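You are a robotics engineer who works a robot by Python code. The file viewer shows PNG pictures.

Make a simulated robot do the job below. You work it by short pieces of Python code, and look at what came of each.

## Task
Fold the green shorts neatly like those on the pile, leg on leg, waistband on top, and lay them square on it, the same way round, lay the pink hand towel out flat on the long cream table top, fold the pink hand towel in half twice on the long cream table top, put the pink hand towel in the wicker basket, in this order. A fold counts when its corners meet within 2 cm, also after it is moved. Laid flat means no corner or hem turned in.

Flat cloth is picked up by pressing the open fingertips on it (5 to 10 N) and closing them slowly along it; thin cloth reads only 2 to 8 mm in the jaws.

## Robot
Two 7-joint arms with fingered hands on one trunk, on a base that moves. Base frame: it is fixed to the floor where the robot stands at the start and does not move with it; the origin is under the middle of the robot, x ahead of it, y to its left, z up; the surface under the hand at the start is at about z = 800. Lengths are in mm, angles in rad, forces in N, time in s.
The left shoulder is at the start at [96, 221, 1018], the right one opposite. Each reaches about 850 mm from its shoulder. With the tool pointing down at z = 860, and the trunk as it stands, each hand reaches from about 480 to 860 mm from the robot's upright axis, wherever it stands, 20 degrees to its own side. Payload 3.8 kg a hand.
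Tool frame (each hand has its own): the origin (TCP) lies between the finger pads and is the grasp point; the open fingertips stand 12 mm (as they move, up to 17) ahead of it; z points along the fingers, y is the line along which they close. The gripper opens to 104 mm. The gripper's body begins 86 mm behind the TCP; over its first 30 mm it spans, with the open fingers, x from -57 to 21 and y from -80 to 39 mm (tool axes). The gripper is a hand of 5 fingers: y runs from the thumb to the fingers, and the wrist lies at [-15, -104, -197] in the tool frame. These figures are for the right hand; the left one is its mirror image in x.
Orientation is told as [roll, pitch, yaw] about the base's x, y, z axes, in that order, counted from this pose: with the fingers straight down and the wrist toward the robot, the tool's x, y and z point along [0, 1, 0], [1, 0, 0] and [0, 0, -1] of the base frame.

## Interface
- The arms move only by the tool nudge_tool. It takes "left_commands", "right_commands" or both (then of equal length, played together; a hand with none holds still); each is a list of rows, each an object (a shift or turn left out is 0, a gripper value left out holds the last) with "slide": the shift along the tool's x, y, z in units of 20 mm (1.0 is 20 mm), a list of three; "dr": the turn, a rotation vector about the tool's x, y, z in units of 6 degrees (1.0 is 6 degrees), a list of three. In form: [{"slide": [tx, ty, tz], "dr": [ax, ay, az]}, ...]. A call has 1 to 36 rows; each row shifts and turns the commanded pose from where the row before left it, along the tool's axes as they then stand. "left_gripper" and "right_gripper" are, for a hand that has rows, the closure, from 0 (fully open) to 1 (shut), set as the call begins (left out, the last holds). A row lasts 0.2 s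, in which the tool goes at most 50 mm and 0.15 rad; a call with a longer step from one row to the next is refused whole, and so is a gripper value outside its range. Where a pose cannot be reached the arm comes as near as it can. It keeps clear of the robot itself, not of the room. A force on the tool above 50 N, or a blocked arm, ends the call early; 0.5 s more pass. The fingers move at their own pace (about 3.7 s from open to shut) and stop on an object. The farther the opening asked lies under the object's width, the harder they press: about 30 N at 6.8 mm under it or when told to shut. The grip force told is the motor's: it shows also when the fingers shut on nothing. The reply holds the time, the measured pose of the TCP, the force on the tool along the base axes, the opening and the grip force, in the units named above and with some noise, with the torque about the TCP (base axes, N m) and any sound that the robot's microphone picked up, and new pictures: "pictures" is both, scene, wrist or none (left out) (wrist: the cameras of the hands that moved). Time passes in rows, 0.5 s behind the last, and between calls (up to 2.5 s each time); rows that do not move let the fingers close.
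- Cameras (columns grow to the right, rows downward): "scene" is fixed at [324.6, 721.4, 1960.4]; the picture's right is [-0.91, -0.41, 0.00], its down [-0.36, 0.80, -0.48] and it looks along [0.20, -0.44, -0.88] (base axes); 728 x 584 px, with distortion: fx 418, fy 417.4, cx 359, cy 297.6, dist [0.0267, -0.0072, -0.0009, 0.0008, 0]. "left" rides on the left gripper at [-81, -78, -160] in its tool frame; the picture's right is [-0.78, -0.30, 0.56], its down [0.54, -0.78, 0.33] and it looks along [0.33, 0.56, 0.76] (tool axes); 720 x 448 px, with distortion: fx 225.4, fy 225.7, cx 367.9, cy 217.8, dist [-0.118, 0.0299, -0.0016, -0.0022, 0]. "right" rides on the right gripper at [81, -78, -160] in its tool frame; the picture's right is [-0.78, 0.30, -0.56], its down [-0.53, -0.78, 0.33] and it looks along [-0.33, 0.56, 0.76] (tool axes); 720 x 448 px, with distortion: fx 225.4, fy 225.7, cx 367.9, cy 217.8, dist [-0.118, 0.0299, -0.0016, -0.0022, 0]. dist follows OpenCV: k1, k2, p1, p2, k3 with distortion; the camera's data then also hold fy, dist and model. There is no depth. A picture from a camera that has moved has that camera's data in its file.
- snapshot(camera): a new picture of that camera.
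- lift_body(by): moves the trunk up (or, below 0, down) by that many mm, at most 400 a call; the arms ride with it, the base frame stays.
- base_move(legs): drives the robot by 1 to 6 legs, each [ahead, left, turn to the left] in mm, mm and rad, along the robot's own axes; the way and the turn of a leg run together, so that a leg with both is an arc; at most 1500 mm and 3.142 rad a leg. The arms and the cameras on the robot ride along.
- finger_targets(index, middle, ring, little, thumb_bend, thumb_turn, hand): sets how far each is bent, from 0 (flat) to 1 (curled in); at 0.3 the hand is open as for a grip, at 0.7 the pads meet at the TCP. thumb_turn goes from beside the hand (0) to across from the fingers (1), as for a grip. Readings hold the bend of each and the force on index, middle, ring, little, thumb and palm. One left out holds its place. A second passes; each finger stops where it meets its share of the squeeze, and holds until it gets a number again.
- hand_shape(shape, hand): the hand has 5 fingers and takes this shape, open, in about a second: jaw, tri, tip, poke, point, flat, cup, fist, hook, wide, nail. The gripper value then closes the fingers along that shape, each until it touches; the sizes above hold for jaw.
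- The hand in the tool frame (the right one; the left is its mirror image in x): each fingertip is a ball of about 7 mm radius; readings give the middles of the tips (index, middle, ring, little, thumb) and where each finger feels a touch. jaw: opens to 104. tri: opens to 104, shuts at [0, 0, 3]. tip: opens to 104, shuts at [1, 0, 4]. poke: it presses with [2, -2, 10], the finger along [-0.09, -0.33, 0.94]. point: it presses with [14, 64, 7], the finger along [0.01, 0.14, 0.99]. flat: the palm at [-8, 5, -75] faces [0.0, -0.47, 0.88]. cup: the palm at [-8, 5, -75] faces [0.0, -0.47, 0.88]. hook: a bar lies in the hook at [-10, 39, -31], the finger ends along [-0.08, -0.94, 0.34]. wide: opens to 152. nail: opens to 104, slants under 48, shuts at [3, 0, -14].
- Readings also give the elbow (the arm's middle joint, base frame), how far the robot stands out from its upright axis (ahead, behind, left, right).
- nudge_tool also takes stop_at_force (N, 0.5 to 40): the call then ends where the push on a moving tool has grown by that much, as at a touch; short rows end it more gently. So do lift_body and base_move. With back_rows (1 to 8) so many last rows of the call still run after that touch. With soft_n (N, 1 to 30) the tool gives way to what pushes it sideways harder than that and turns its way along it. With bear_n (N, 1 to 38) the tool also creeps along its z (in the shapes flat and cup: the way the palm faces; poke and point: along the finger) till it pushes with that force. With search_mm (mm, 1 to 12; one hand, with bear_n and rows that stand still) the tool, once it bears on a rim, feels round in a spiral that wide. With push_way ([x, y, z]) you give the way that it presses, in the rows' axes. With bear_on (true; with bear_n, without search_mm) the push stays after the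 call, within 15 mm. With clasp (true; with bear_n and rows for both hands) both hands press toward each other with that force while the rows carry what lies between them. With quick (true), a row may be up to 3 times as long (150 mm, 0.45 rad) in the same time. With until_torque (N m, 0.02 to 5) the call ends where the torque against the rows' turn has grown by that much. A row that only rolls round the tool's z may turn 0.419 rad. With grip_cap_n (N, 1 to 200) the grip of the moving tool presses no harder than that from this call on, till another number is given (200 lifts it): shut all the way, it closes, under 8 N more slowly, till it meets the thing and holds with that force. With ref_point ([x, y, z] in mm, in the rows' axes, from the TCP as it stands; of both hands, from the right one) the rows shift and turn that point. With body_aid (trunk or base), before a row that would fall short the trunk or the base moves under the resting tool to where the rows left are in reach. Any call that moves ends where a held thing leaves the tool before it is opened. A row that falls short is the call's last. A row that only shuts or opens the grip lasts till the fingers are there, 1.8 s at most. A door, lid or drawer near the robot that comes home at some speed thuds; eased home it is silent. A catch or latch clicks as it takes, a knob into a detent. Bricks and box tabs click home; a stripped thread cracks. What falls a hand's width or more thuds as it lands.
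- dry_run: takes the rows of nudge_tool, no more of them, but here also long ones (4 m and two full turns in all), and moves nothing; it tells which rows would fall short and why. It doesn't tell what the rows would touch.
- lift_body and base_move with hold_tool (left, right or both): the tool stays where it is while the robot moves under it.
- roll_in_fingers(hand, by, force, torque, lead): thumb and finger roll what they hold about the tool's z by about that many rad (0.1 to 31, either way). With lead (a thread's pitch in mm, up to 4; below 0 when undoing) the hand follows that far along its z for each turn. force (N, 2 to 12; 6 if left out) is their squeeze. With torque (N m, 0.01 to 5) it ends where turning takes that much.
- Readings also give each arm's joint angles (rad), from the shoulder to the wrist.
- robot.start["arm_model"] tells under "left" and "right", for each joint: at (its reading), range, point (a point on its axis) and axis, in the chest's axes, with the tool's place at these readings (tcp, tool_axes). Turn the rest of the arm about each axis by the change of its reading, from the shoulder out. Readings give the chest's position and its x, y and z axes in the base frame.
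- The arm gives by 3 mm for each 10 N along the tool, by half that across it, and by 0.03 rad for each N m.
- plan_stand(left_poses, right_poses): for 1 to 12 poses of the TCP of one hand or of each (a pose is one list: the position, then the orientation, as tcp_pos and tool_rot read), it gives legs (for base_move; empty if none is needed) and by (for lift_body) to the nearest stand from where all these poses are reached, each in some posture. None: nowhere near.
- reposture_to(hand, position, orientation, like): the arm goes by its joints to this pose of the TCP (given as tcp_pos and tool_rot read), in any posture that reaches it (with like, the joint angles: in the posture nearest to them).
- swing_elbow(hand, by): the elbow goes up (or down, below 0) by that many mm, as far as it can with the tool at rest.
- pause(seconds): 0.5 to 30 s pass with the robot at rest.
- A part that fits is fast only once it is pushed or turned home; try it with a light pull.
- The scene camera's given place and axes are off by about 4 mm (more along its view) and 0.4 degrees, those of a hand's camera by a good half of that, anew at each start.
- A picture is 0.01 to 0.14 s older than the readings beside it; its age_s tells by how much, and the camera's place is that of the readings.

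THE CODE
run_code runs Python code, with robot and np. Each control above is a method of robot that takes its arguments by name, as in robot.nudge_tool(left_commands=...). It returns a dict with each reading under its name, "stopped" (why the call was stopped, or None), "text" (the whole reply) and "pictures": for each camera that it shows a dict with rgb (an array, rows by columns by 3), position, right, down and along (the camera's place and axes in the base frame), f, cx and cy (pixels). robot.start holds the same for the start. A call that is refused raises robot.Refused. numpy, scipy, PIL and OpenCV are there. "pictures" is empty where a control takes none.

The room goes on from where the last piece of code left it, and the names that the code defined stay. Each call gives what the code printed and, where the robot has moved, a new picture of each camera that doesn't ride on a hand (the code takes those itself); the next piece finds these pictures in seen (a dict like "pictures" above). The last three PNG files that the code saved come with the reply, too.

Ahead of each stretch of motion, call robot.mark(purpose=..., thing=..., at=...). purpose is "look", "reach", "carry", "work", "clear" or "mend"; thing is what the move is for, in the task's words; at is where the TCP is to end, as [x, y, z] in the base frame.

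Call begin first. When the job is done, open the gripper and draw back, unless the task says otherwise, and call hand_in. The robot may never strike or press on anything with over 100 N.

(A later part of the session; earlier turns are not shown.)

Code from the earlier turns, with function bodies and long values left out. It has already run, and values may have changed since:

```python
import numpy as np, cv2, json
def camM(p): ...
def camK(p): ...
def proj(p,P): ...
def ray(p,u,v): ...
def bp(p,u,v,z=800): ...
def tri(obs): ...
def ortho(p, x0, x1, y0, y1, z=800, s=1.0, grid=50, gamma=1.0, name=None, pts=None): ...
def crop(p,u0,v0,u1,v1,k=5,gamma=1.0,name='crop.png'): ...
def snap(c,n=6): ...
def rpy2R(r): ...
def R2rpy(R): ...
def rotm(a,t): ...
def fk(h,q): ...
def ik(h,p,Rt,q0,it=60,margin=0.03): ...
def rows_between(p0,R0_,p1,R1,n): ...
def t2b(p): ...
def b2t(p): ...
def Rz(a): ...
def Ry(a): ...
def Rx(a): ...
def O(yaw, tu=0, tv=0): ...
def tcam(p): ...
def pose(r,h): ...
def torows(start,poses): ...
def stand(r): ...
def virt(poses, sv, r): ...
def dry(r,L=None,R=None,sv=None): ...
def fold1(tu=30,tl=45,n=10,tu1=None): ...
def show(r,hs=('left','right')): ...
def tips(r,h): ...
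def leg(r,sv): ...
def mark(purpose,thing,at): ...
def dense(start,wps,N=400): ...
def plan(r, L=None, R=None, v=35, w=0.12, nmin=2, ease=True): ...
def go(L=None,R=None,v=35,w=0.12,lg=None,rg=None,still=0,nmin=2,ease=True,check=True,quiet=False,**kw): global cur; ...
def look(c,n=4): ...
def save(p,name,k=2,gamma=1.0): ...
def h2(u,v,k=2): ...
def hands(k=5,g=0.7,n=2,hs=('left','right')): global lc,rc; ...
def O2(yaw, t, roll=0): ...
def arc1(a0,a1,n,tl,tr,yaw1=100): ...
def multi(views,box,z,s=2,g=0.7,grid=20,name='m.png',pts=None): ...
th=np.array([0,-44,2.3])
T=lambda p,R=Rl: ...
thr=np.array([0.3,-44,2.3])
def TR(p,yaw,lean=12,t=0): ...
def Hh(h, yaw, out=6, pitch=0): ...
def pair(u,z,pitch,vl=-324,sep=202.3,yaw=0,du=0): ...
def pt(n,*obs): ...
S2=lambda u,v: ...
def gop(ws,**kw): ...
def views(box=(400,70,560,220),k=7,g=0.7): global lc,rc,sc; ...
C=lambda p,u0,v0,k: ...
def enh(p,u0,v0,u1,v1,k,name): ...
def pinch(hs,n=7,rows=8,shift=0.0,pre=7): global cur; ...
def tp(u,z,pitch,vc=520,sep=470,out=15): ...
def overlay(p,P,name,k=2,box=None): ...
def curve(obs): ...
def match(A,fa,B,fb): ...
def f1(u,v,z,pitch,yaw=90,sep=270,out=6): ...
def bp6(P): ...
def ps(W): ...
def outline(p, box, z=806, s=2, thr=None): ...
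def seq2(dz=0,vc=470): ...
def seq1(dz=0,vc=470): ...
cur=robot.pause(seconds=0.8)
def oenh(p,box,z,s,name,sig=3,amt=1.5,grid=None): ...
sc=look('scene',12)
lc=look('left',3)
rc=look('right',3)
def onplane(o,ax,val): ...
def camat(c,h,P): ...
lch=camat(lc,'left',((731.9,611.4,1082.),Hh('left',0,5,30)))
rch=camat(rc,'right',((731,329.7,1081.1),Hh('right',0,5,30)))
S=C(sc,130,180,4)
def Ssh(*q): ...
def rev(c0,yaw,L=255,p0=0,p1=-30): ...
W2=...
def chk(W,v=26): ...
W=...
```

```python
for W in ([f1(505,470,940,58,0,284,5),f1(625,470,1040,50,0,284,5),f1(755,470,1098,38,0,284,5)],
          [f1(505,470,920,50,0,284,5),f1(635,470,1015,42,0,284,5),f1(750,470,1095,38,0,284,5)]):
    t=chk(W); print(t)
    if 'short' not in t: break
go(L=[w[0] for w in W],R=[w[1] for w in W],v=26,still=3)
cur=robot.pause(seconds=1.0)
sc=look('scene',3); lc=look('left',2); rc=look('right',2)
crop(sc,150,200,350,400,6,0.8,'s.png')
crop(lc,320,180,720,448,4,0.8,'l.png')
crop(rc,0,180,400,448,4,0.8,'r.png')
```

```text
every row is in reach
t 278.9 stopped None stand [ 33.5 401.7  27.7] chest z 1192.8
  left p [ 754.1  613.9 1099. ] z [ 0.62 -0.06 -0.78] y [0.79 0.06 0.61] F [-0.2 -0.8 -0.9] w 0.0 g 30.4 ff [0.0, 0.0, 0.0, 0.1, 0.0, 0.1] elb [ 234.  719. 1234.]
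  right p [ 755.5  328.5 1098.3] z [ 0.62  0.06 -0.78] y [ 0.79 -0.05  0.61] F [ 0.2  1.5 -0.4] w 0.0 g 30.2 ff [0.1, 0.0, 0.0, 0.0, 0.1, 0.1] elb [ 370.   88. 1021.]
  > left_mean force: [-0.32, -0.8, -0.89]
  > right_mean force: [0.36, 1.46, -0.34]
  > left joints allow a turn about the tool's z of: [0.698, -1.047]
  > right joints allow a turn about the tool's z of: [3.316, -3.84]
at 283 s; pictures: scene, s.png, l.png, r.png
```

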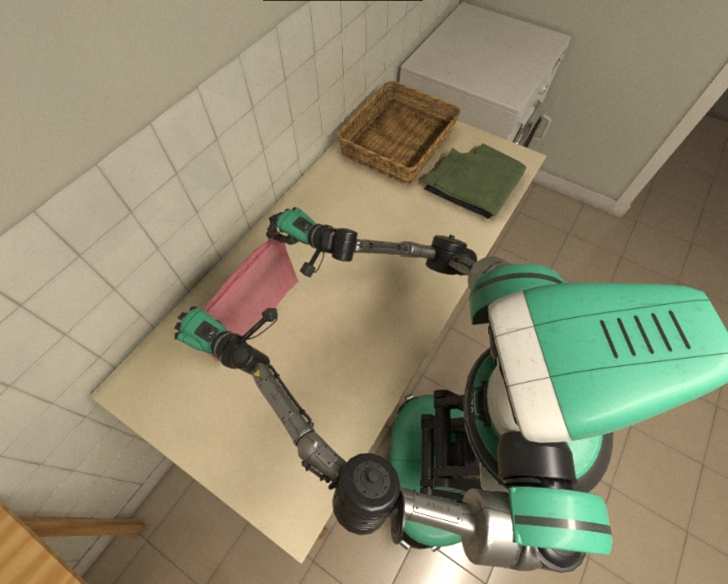

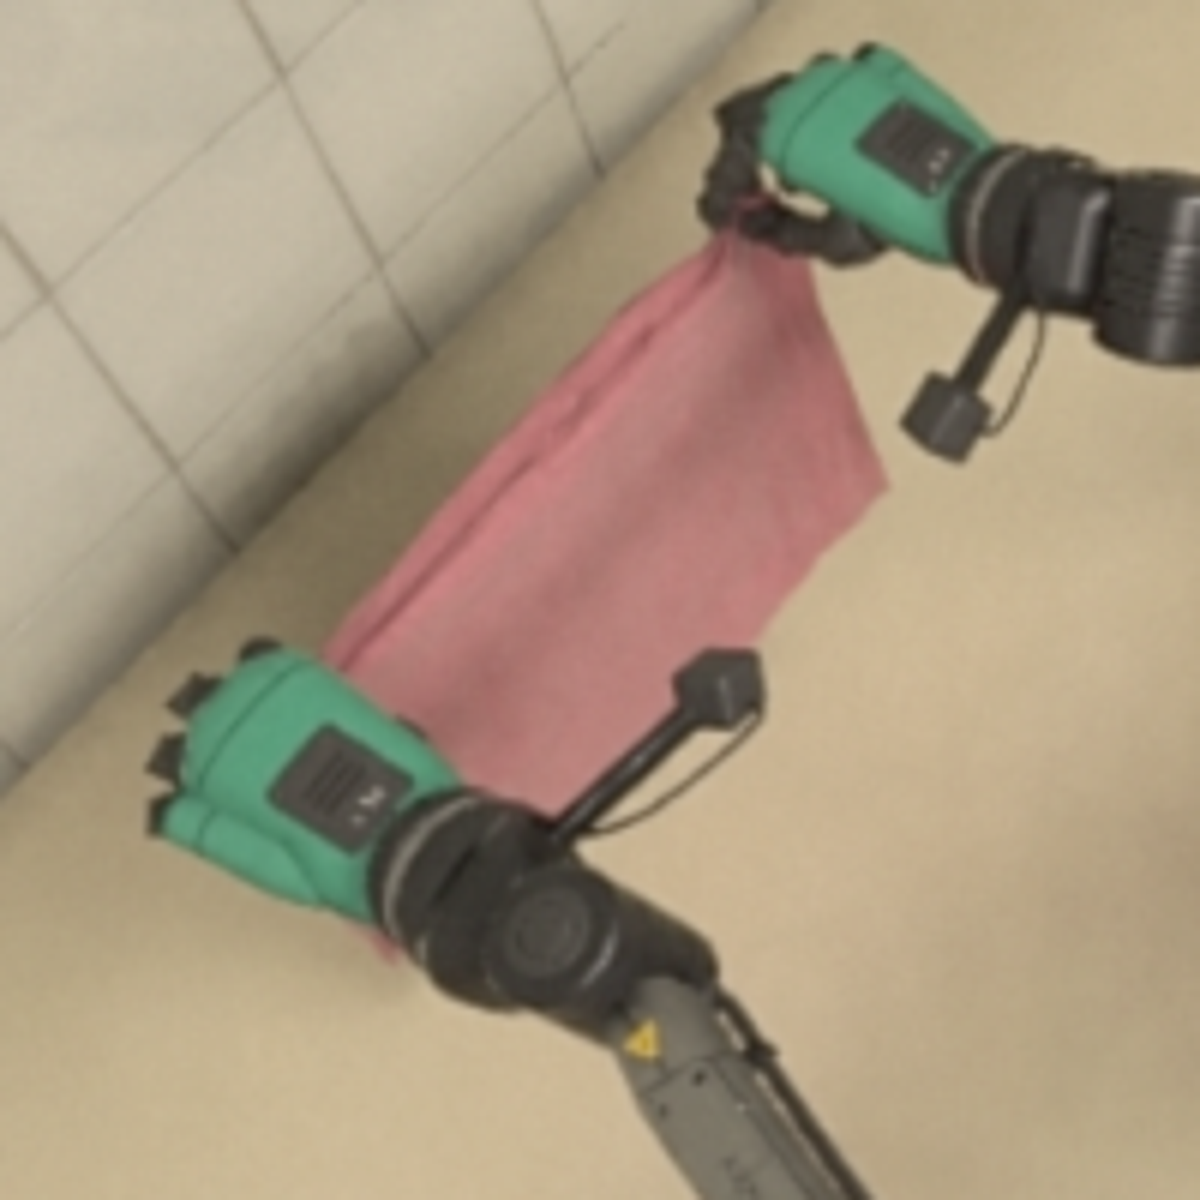

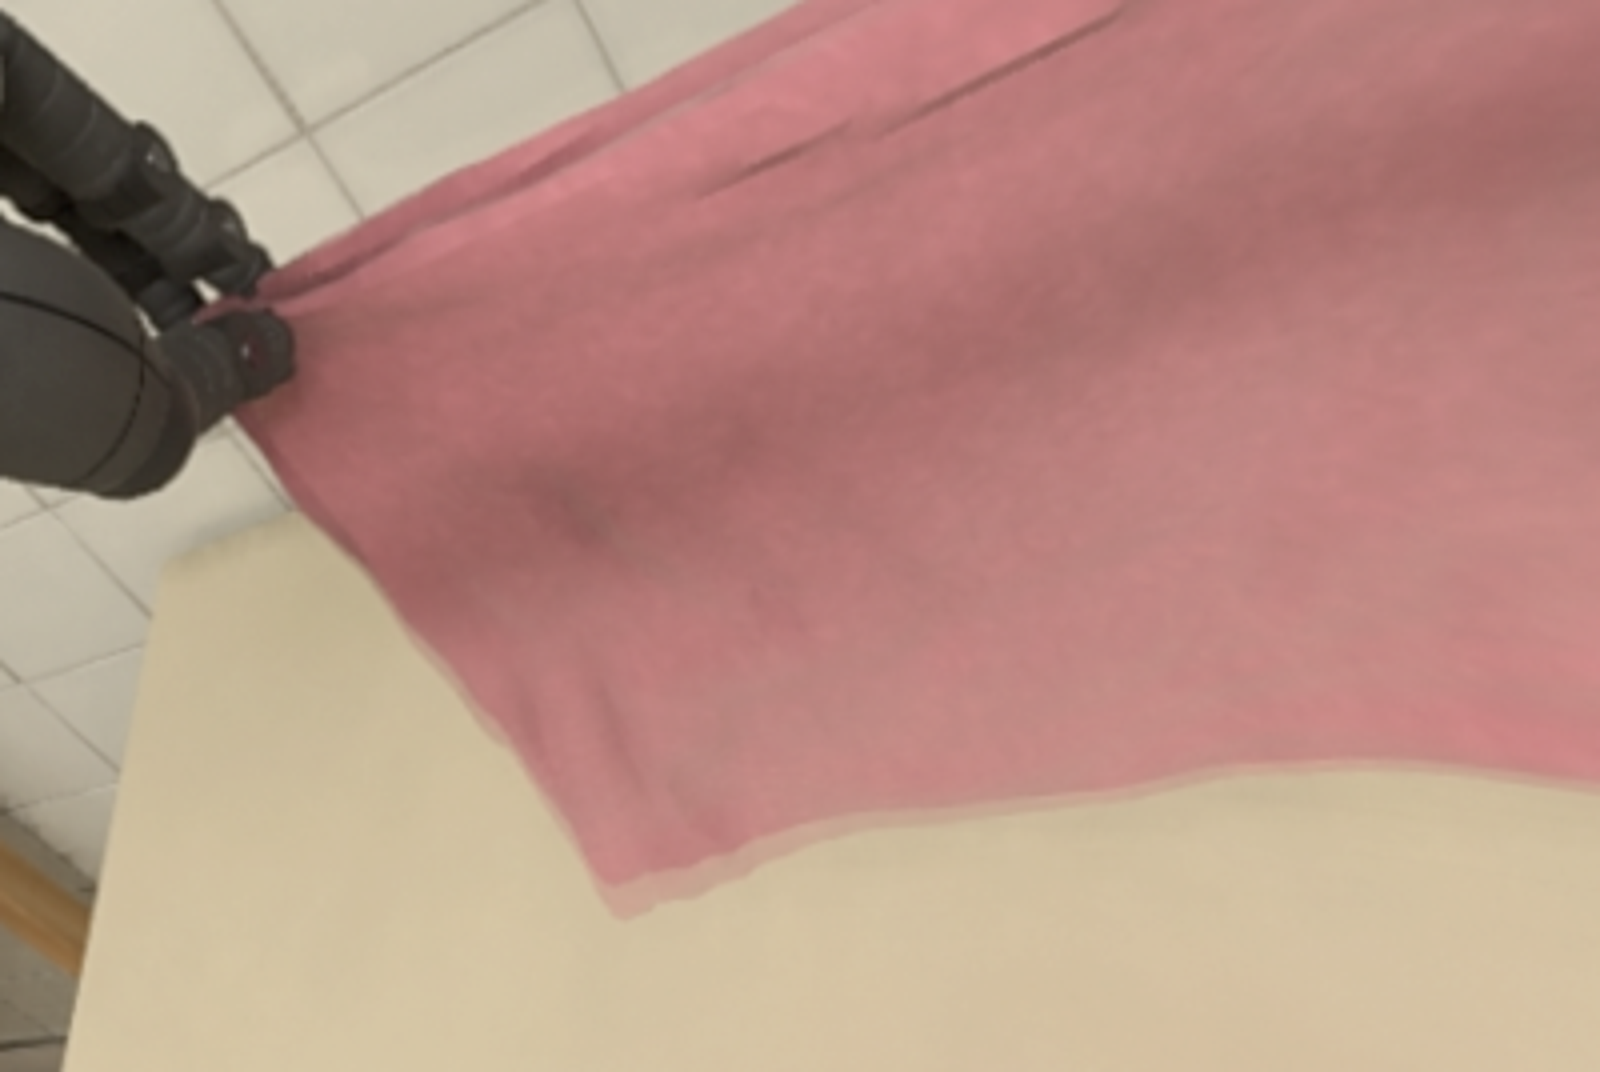

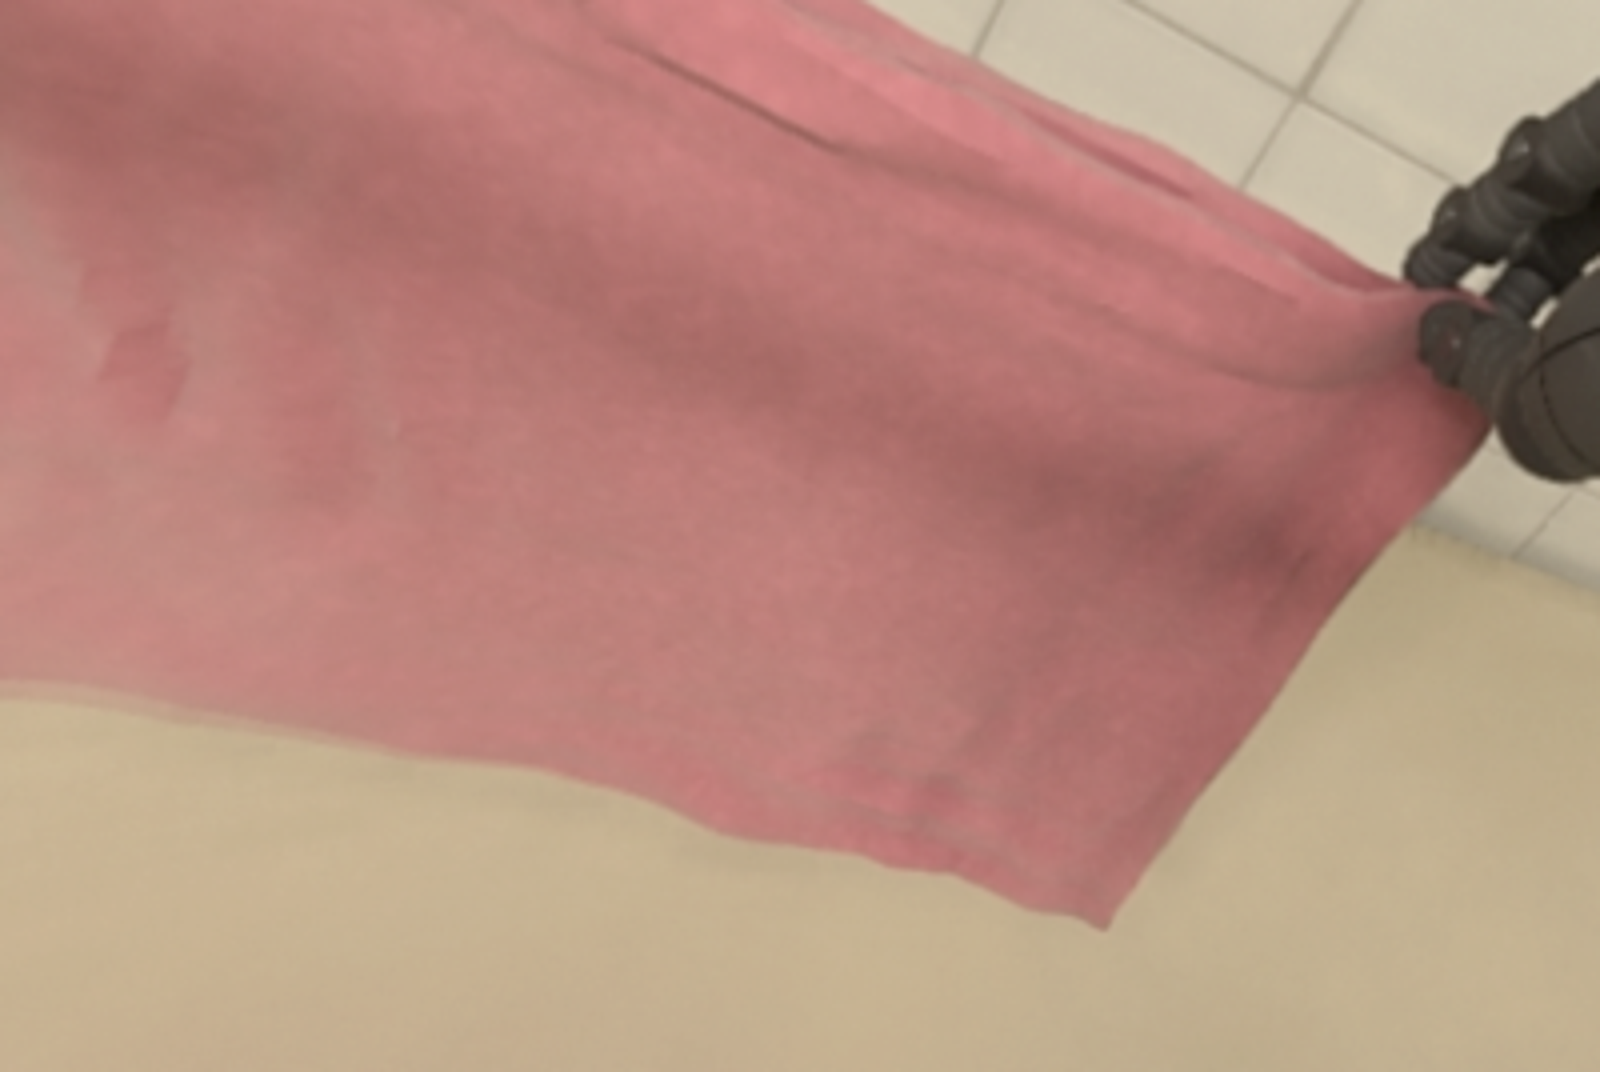

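```python
opts=[[f1(715,470,1064,40,0,284,5),f1(625,470,1035,48,0,284,5),f1(520,470,958,54,0,284,5),f1(445,470,878,52,0,284,5),f1(402,470,832,47,0,284,5)],
      [f1(715,470,1064,40,0,284,5),f1(630,470,1035,50,0,284,5),f1(520,470,950,57,0,284,5),f1(450,470,875,54,0,284,5),f1(408,470,832,47,0,284,5)]]
for W in opts:
    t=chk(W,18); print(t)
    if 'short' not in t: break
mark('work','pink hand towel',(402,328,832))
go(L=[w[0] for w in W],R=[w[1] for w in W],v=18,still=2)
sc=look('scene',12); lc=look('left',3); rc=look('right',3)
oenh(sc,(380,690,270,660),811,4,'s.png',sig=6,amt=2,grid=20)
enh(lc,340,110,720,320,4,'l.png'); enh(rc,0,110,400,320,4,'r.png')
```

```text
every row is in reach
t 288.8 stopped None stand [ 33.5 401.7  27.7] chest z 1193.0
  left p [401.7 613.5 831.6] z [ 0.73 -0.06 -0.68] y [0.68 0.06 0.73] F [ 0.2 -0.2 -0.6] w 0.0 g 29.8 ff [0.0, 0.0, 0.0, 0.1, 0.0, 0.0] elb [  29.  867. 1060.]
  right p [401.6 328.4 832.2] z [ 0.73  0.06 -0.68] y [ 0.68 -0.06  0.73] F [0.  1.1 0.2] w 0.0 g 30.1 ff [0.1, 0.0, 0.0, 0.1, 0.1, 0.0] elb [108.   7. 998.]
  > left_mean force: [-0.06, -0.28, -0.62]
  > right_mean force: [0.29, 0.87, 0.03]
  > left joints allow a turn about the tool's z of: [1.92, -3.142]
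  > right joints allow a turn about the tool's z of: [1.047, -1.396]
at 289 s; pictures: scene, s.png, l.png, r.png
```

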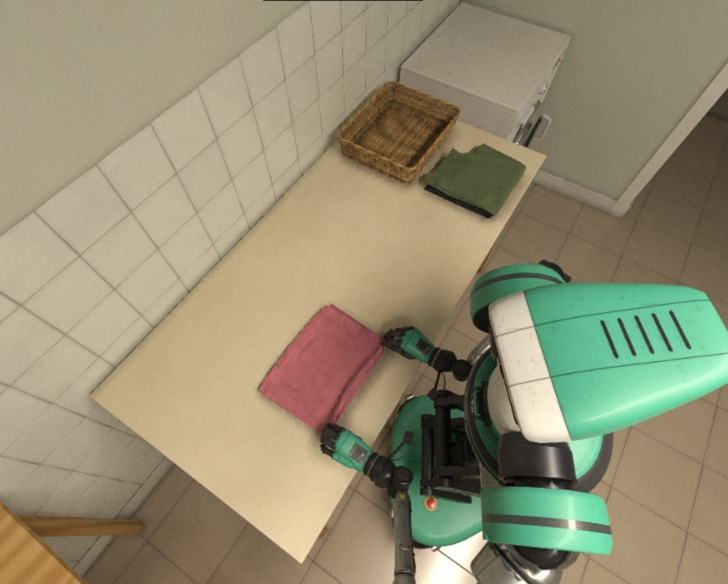

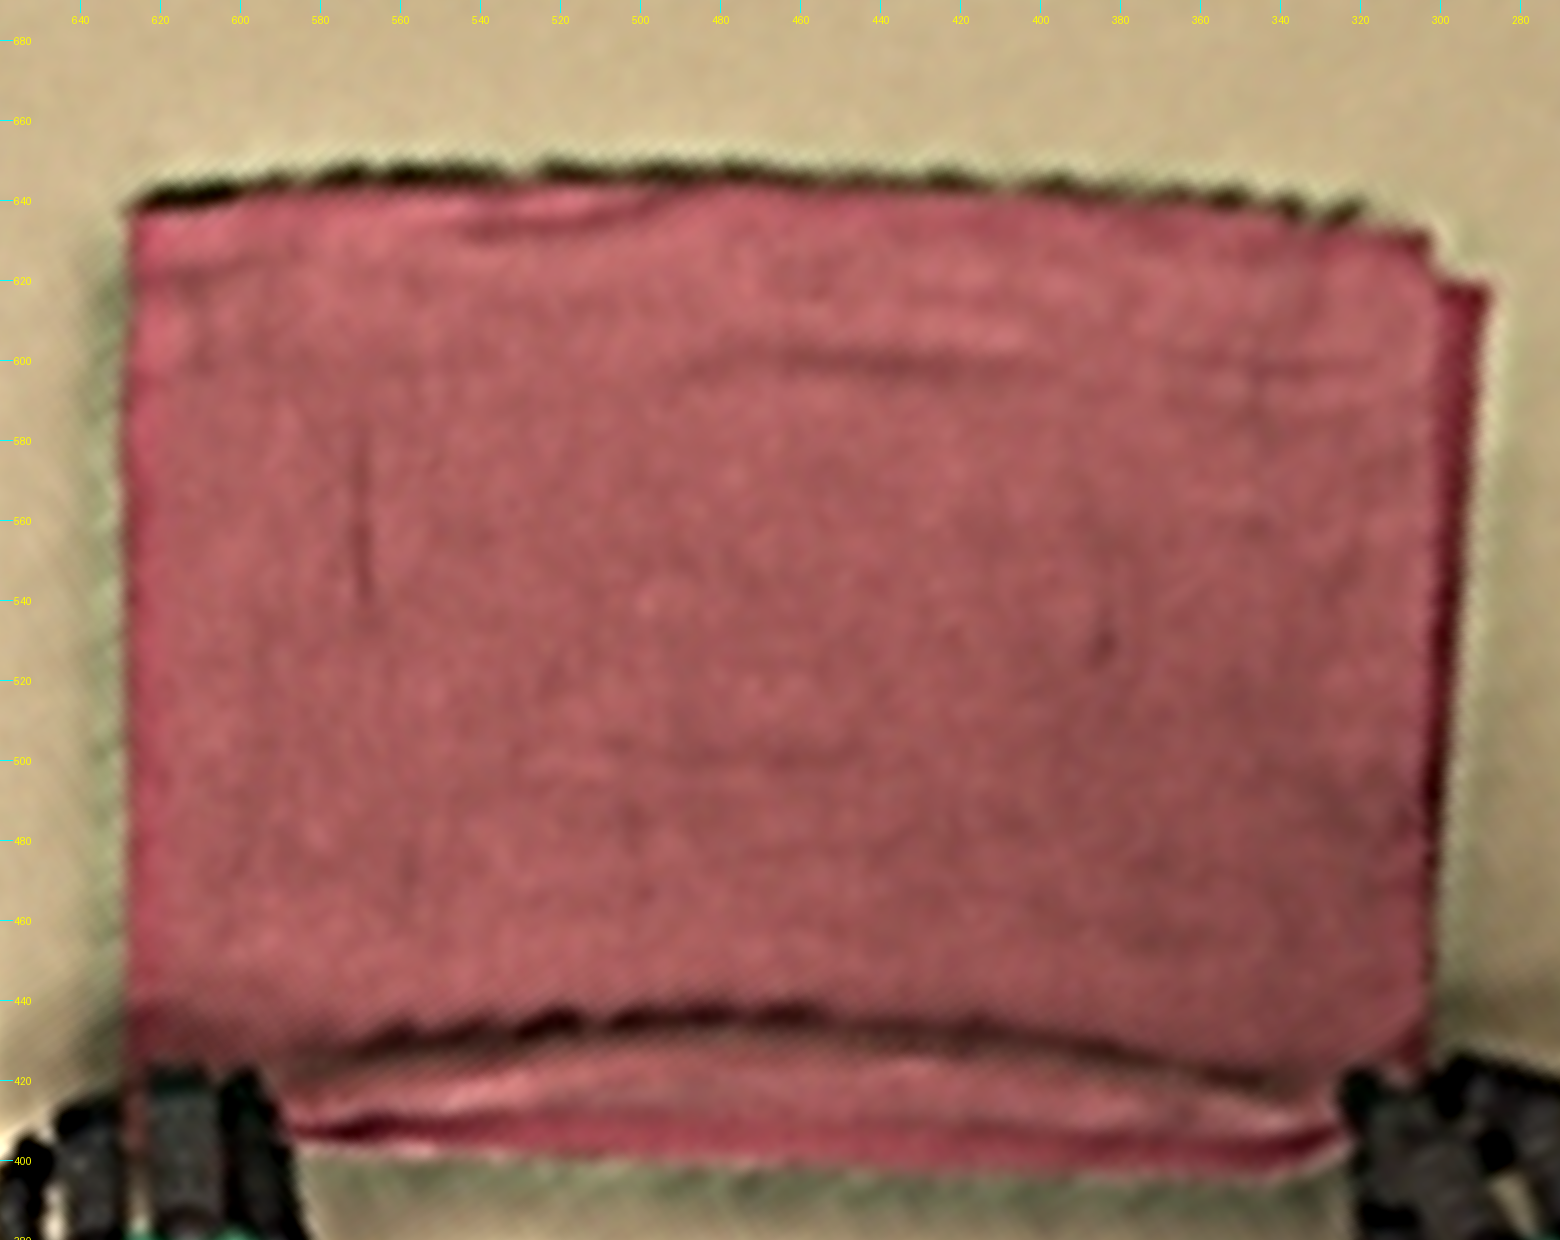

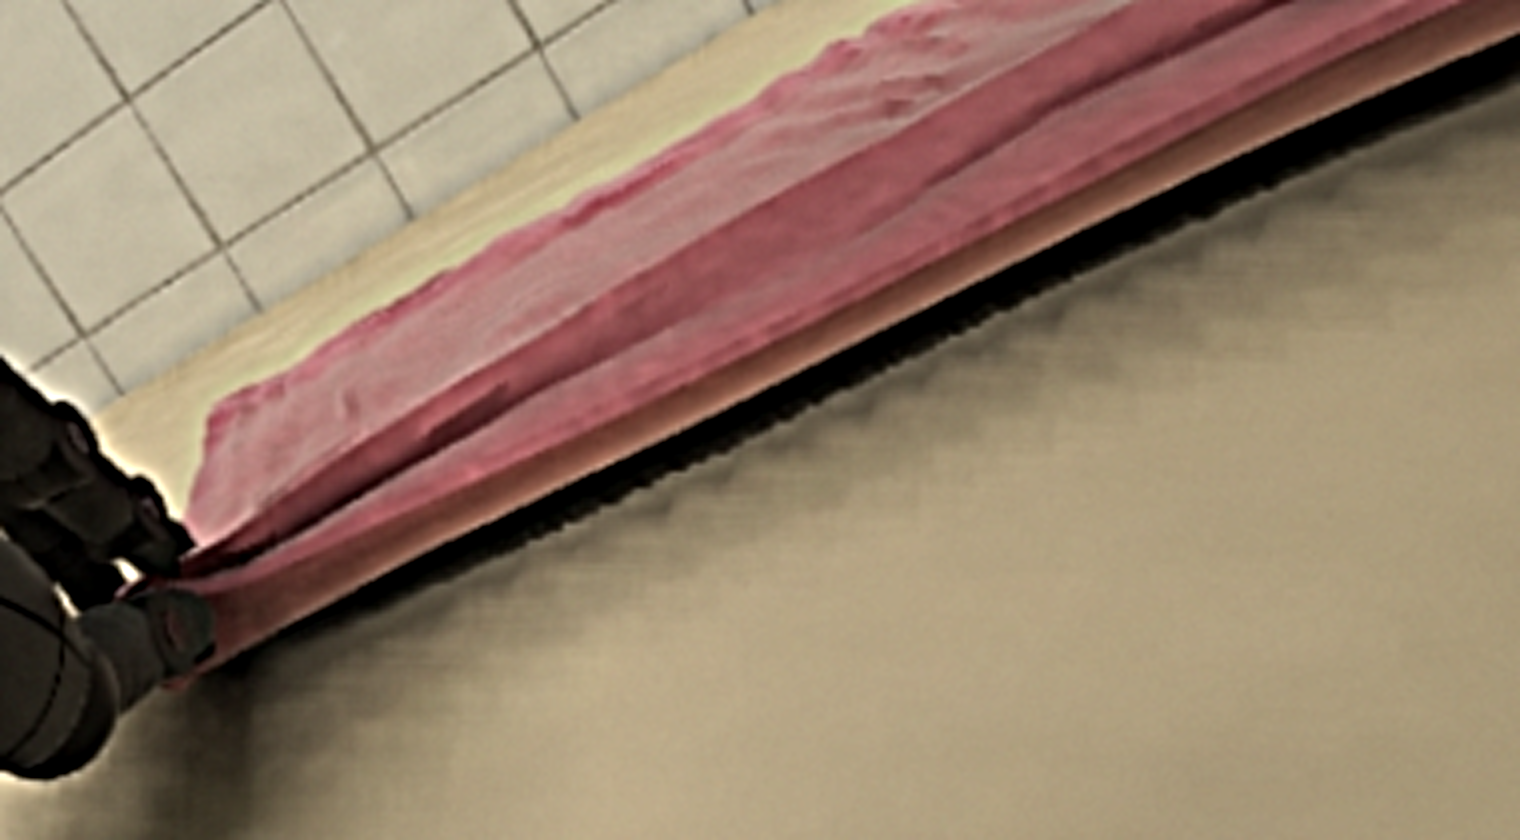

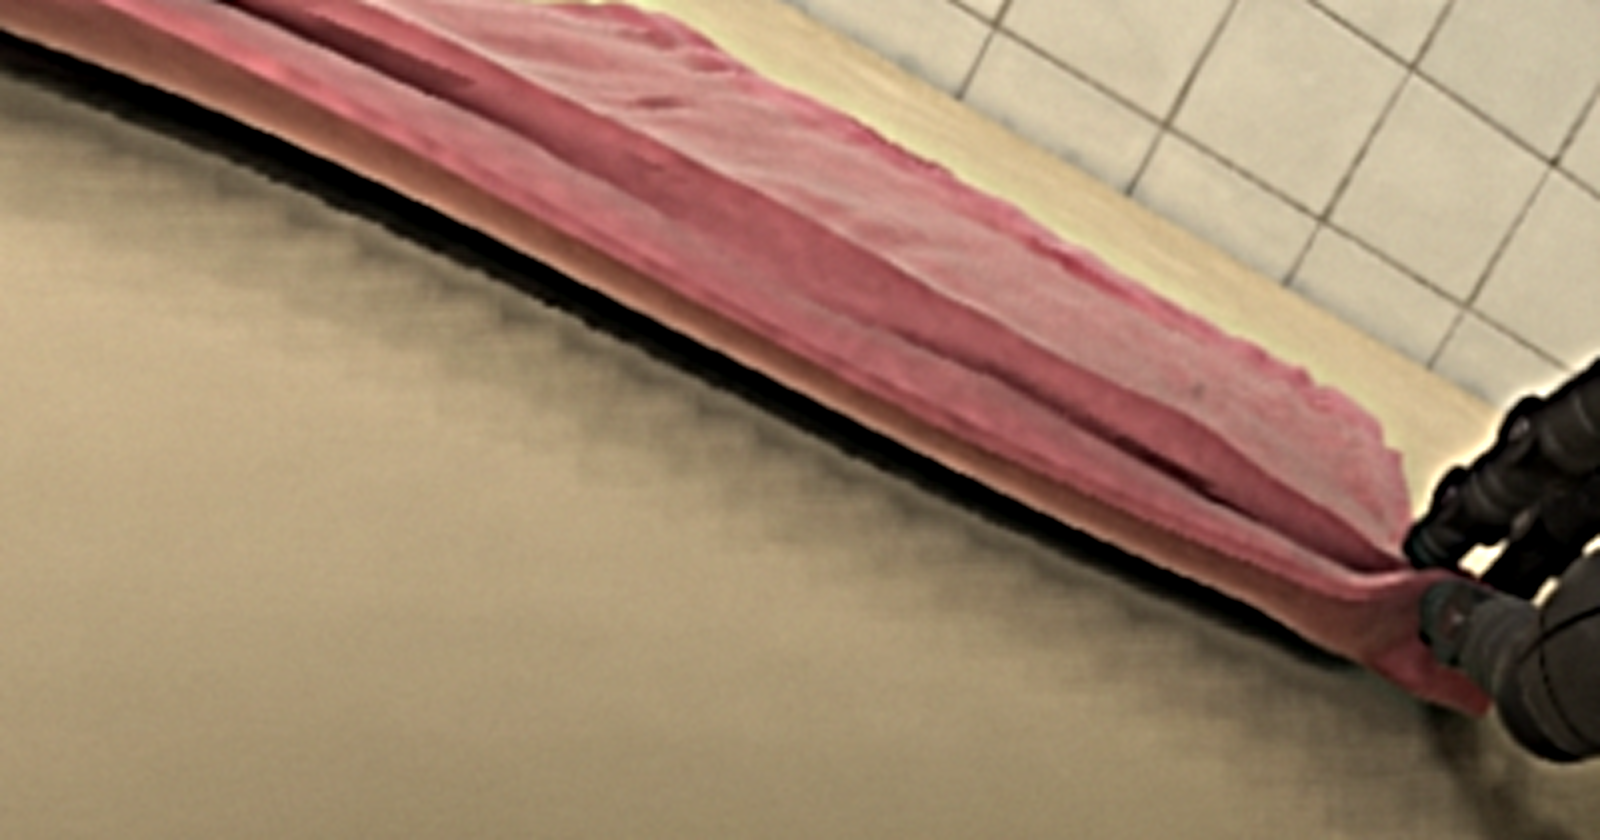

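```python
pl,Rl=pose(cur,'left'); pr,Rr=pose(cur,'right')
fr=[0,0,0,0,0,0,0.1,0.3,0.55,0.8,0.95,1.0]
PL=[(pl+np.array([-40,8,14])*f+[0,0,1],Rl) for f in fr]; PR=[(pr+np.array([-40,-12,14])*f,Rr) for f in fr]
a=dict(left_commands=torows((pl,Rl),PL),right_commands=torows((pr,Rr),PR))
t=robot.dry_run(**a)['text']; print(t[:200])
if 'short' not in t:
    mark('clear','pink hand towel',(362,316,846))
    cur=robot.nudge_tool(**a,left_gripper=0.66,right_gripper=0.66); show(cur)
sc=look('scene',12); lc=look('left',3); rc=look('right',3)
oenh(sc,(360,690,270,660),811,4,'s.png',sig=6,amt=2,grid=20)
enh(lc,340,110,720,320,4,'l.png'); enh(rc,0,110,400,320,4,'r.png')
```

```text
every row is in reach
left fingertips at the last pose, as now bent (base frame): [[456.0, 554.0, 849.0], [457.0, 571.0, 844.0], [453.0, 590.0, 844.0], [448.0, 607.0, 852.0], [442.0, 557.0, 838.0]]
ri
t 292.3 stopped None stand [ 33.5 401.7  27.7] chest z 1192.3
  left p [362.  621.8 846.9] z [ 0.73 -0.06 -0.68] y [0.68 0.06 0.73] F [ 0.2  0.3 -0.3] w 34.7 g 0.1 ff [0.0, 0.0, 0.0, 0.1, 0.1, 0.1] elb [  -3.  881. 1075.]
  right p [361.3 316.7 846.2] z [ 0.73  0.06 -0.68] y [ 0.68 -0.06  0.73] F [-0.3  0.5 -0.2] w 35.9 g 0.1 ff [0.0, 0.0, 0.0, 0.1, 0.0, 0.0] elb [  95.   -8. 1020.]
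  > left joints allow a turn about the tool's z of: [1.745, -2.967]
  > right joints allow a turn about the tool's z of: [0.349, -0.873]
at 292 s; pictures: scene, s.png, l.png, r.png
```

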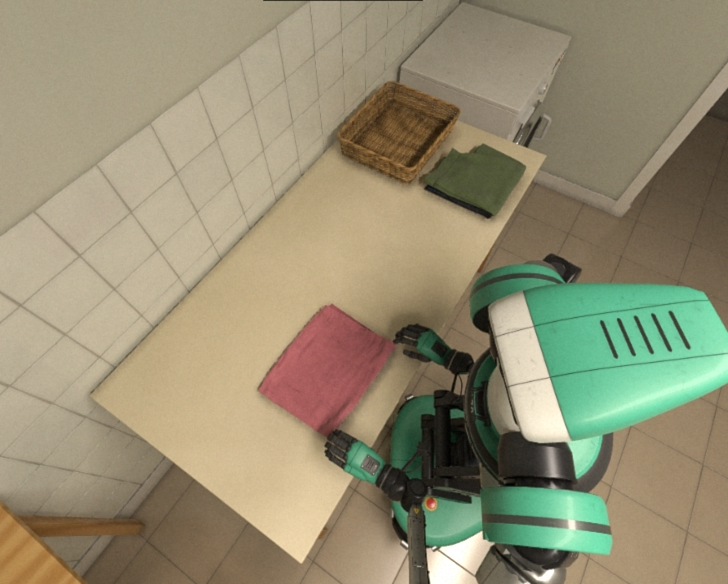

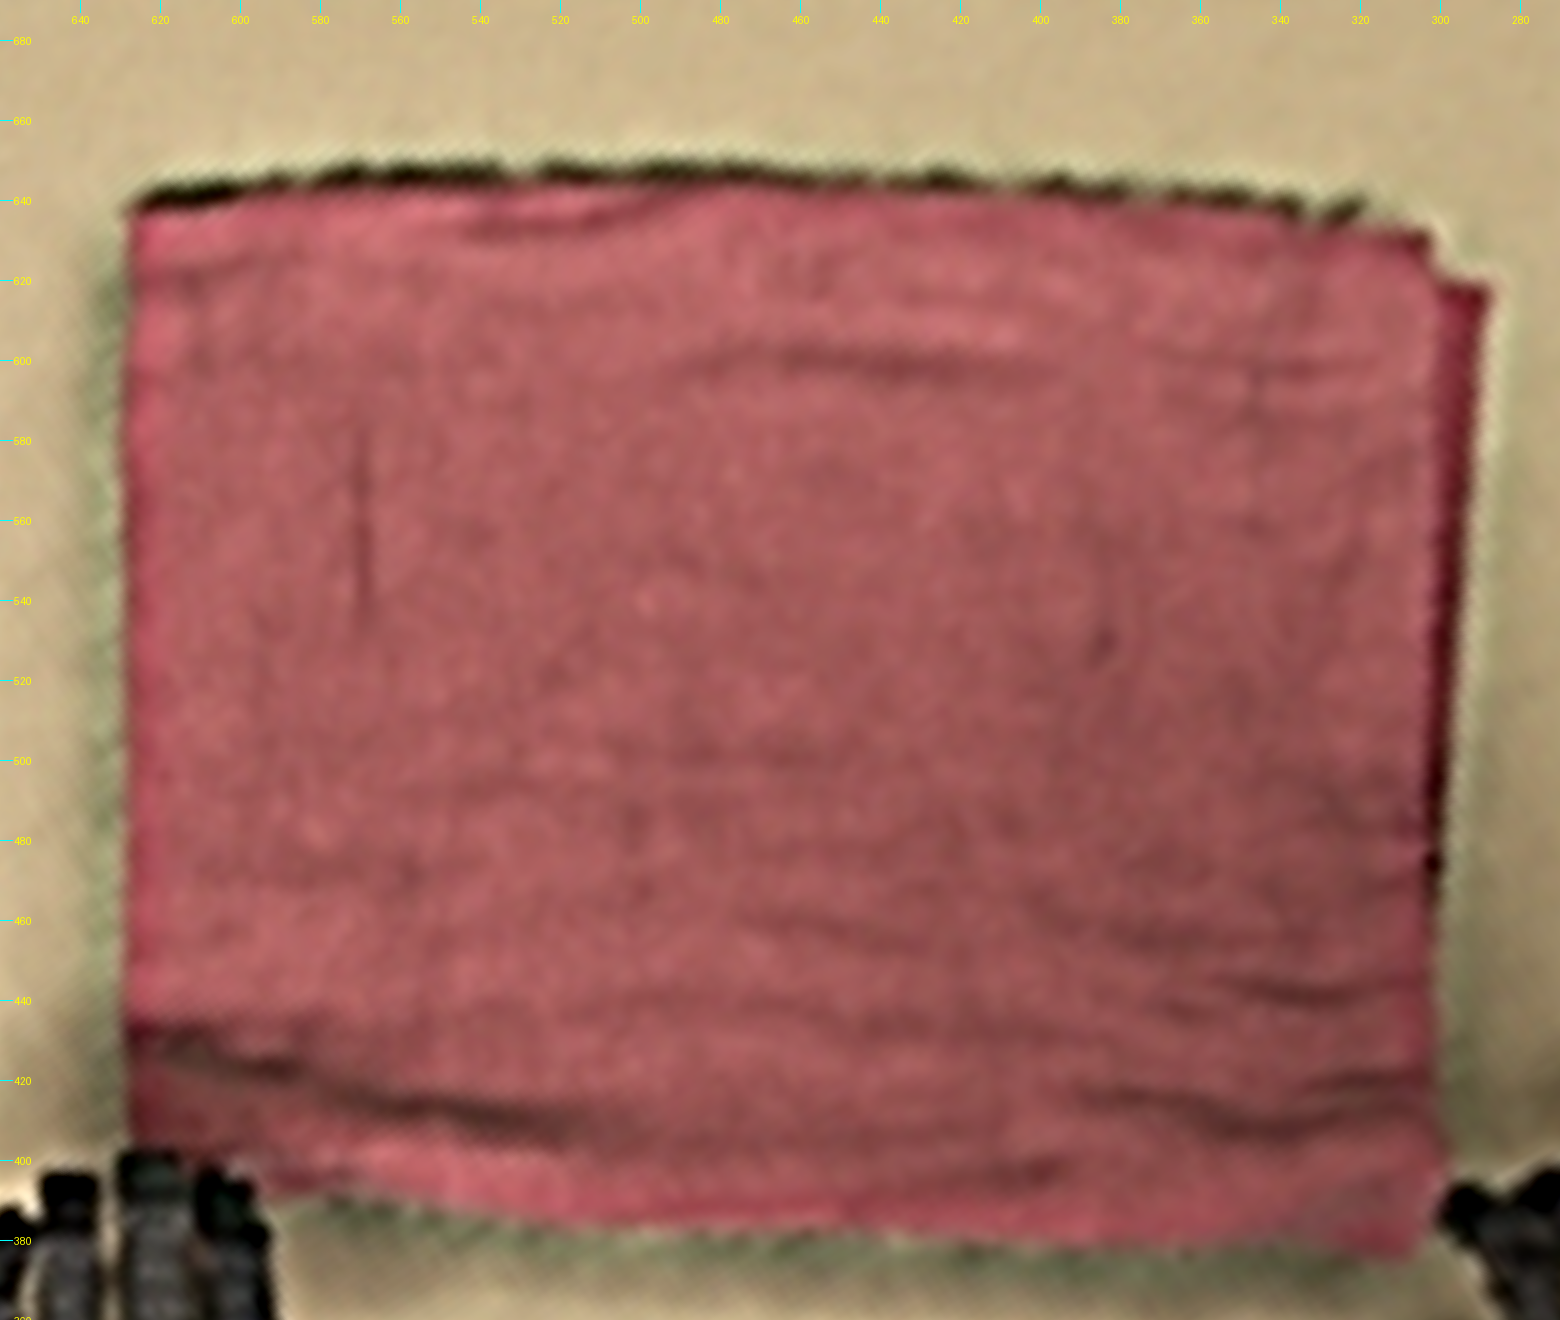

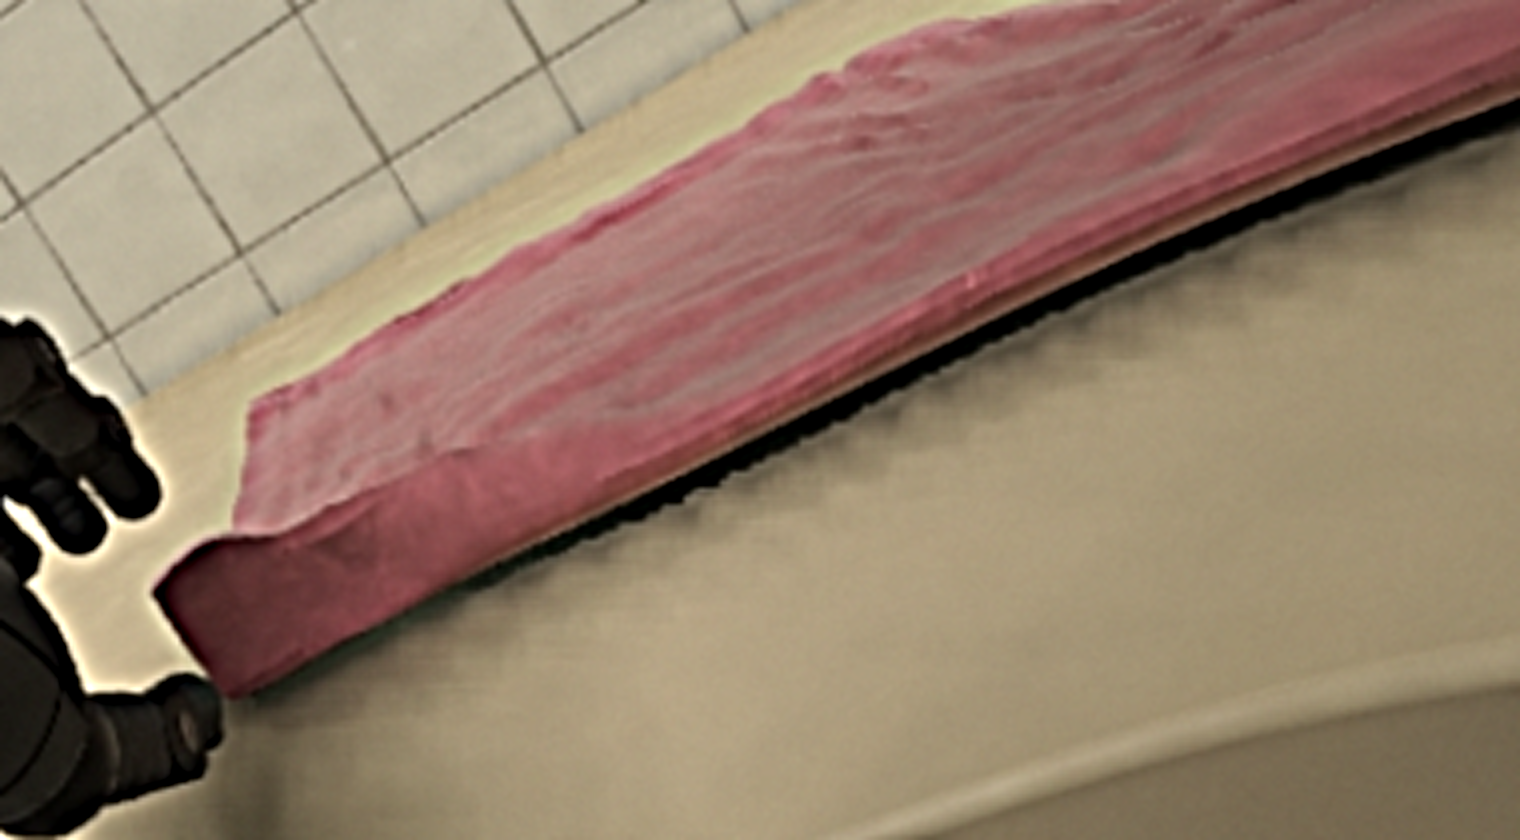

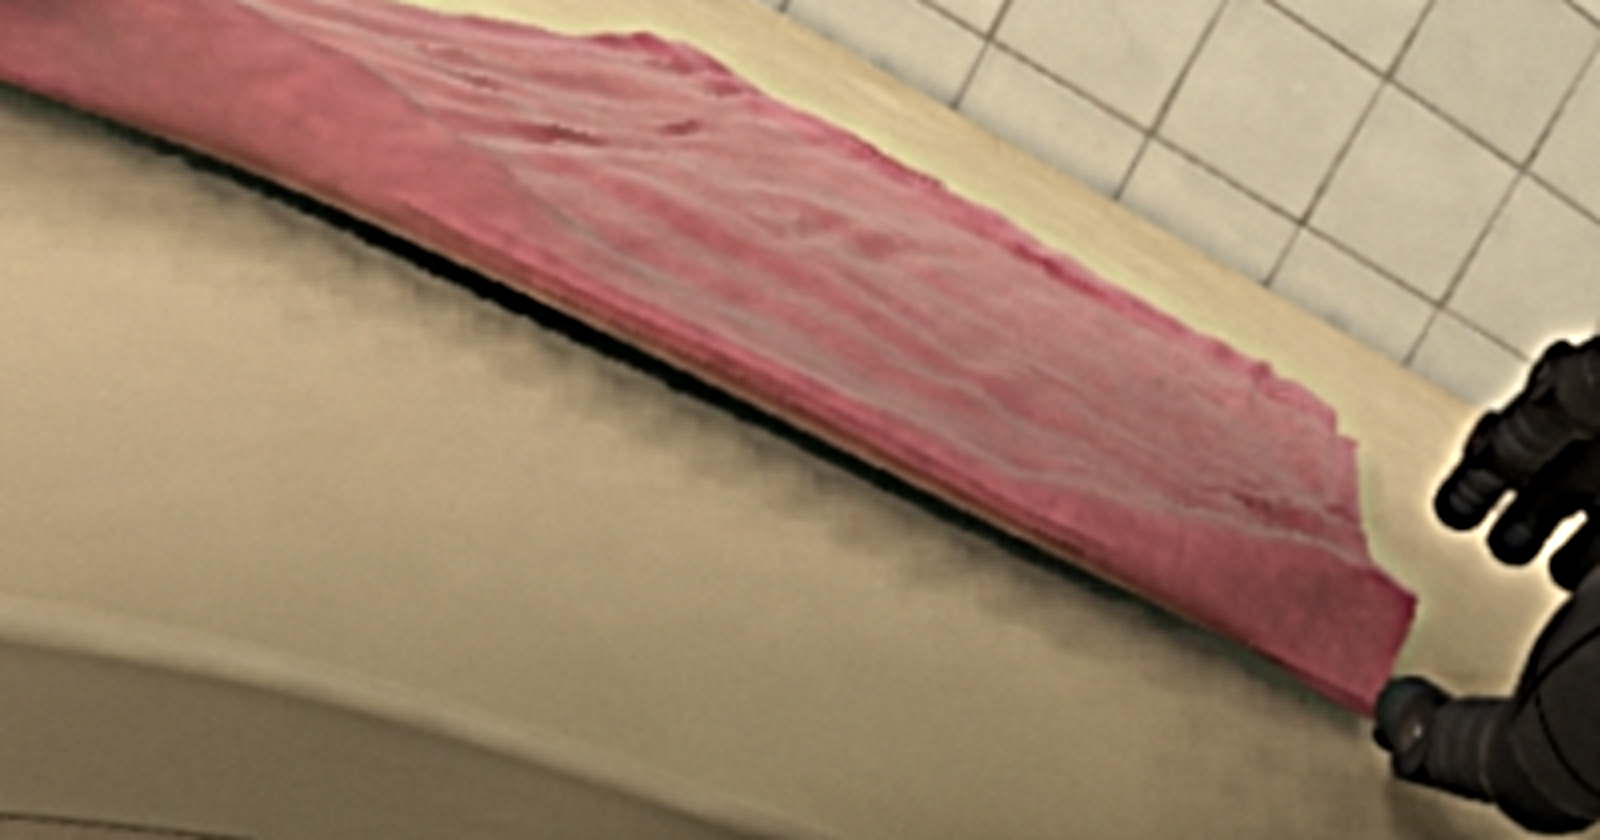

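```python
print(th,thr)
TH=np.array([0,-38.0,2.5])
def TT(h,p,yaw,lean=18,out=5):
    R=Hh(h,yaw,out,lean); return (np.array(p,float)-R@TH,R)
def chk2(L,R,v=30,w=0.12):
    pl=plan(cur,L,R,v,w,2,True)
    a={h+'_commands':torows(pose(cur,h),pl[h]) for h in pl}
    n=len(next(iter(a.values())))
    if n>36: return 'too long %d'%n
    return '%d '%n+'; '.join(l[:170] for l in robot.dry_run(**a)['text'].split('\n') if 'fingertips at' not in l)
for yl in (0,-20,-40):
  for yr in (90,70):
    L=[((400,590,880),Hh('left',yl*.3,5,36)),((450,450,880),Hh('left',yl*.8,5,22)),TT('left',(455,324,835),yl)]
    R=[((440,305,875),Hh('right',yr*.2,5,40)),((560,310,875),Hh('right',yr*.7,5,24)),TT('right',(608,299,828),yr)]
    print(yl,yr,chk2(L,R))
```

```text
[  0.  -44.    2.3] [  0.3 -44.    2.3]
0 90 17 right hand would fall short: row 4, 5 (row 4: joint 4 at its end (1 is at the shoulder); short by 29.0 mm and 0.105 rad; another posture of the arm reaches the last pose;
0 70 16 right hand would fall short: row 4, 5, 6, 14, 15, 16 (row 4: joint 4 at its end (1 is at the shoulder); short by 28.0 mm and 0.087 rad; another posture of the arm reaches
-20 90 17 right hand would fall short: row 4, 5 (row 4: joint 4 at its end (1 is at the shoulder); short by 29.0 mm and 0.122 rad; another posture of the arm reaches the last pose;
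-20 70 16 right hand would fall short: row 4, 5, 6, 15 (row 4: joint 4 at its end (1 is at the shoulder); short by 29.0 mm and 0.087 rad; another posture of the arm reaches the las
-40 90 18 right hand would fall short: row 4, 5 (row 4: joint 4 at its end (1 is at the shoulder); short by 29.0 mm and 0.105 rad; another posture of the arm reaches the last pose;
-40 70 16 right hand would fall short: row 3, 4, 5 (row 3: joint 4 at its end (1 is at the shoulder); short by 4.0 mm and 0.017 rad; another posture of the arm reaches the last pos
at 292 s; pictures: scene
```

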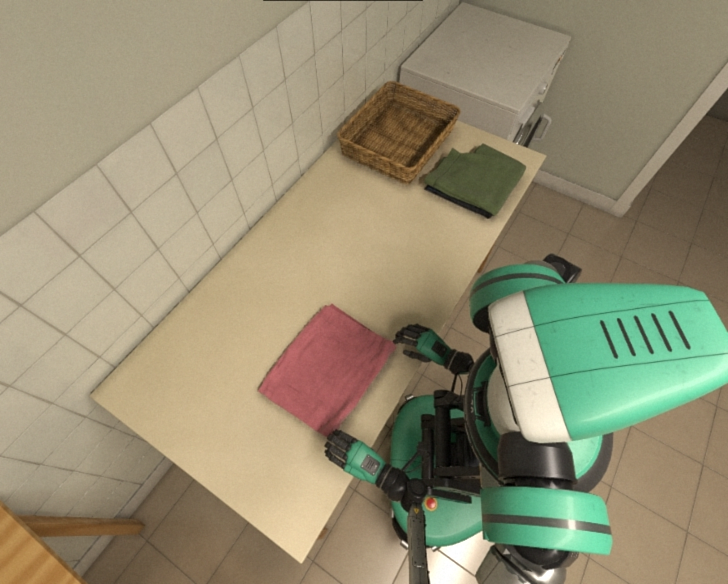

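```python
yl=-20
L=[((400,590,880),Hh('left',yl*.3,5,36)),((450,450,880),Hh('left',yl*.8,5,22)),TT('left',(455,324,835),yl)]
for R in ([((440,280,862),Hh('right',8,5,46)),((560,295,866),Hh('right',55,5,30)),TT('right',(608,299,828),90)],
          [((450,265,860),Hh('right',5,8,48)),((570,280,866),Hh('right',50,8,34)),TT('right',(608,299,828),90)]):
    t=chk2(L,R); print(t)
    if 'short' not in t: break
mark('reach','pink hand towel',R[-1][0])
go(L=L,R=R,v=30,lg=0.42,rg=0.42,still=1)
sc=look('scene',10); lc=look('left',4); rc=look('right',6)
print(tips(cur,'right').round(1),tips(cur,'left').round(1))
ortho(rc,520,680,260,460,z=807,s=5,grid=20,gamma=0.8,name='r.png',pts=[list(tips(cur,'right')[4][:2])+[807]])
save(rc,'r2.png',2,0.8)
ortho(sc,400,700,220,480,z=807,s=4,grid=20,gamma=0.7,name='s.png',pts=[tips(cur,'right')[4],tips(cur,'left')[4]])
```

```text
18 every row is in reach
t 296.8 stopped None stand [ 33.5 401.7  27.7] chest z 1193.5
  left p [487.2 312.3 849.6] z [ 0.27 -0.19 -0.95] y [ 0.9  -0.3   0.31] F [-0.   0.1 -0.7] w 58.9 g 0.0 ff [0.0, 0.0, 0.0, 0.1, 0.1, 0.1] elb [ 228.  691. 1089.]
  right p [608.9 334.1 843. ] z [-0.08  0.32 -0.95] y [0.02 0.95 0.32] F [0.1 0.3 0.3] w 59.7 g 0.0 ff [0.1, 0.1, 0.0, 0.0, 0.0, 0.0] elb [ 344.   31. 1049.]
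  > left joints allow a turn about the tool's z of: [1.745, -1.047]
  > right joints allow a turn about the tool's z of: [0.698, -5.236]
[[603.3 370.8 850.9]
 [621.1 370.4 850.6]
 [637.7 369.3 852.5]
 [653.8 368.7 863.1]
 [607.9 298.9 827.4]] [[519.4 294.8 858.2]
 [525.6 310.9 856.5]
 [530.1 326.7 858.2]
 [535.5 342.8 869.7]
 [454.2 323.  835.3]]
at 297 s; pictures: scene, r.png, r2.png, s.png
```

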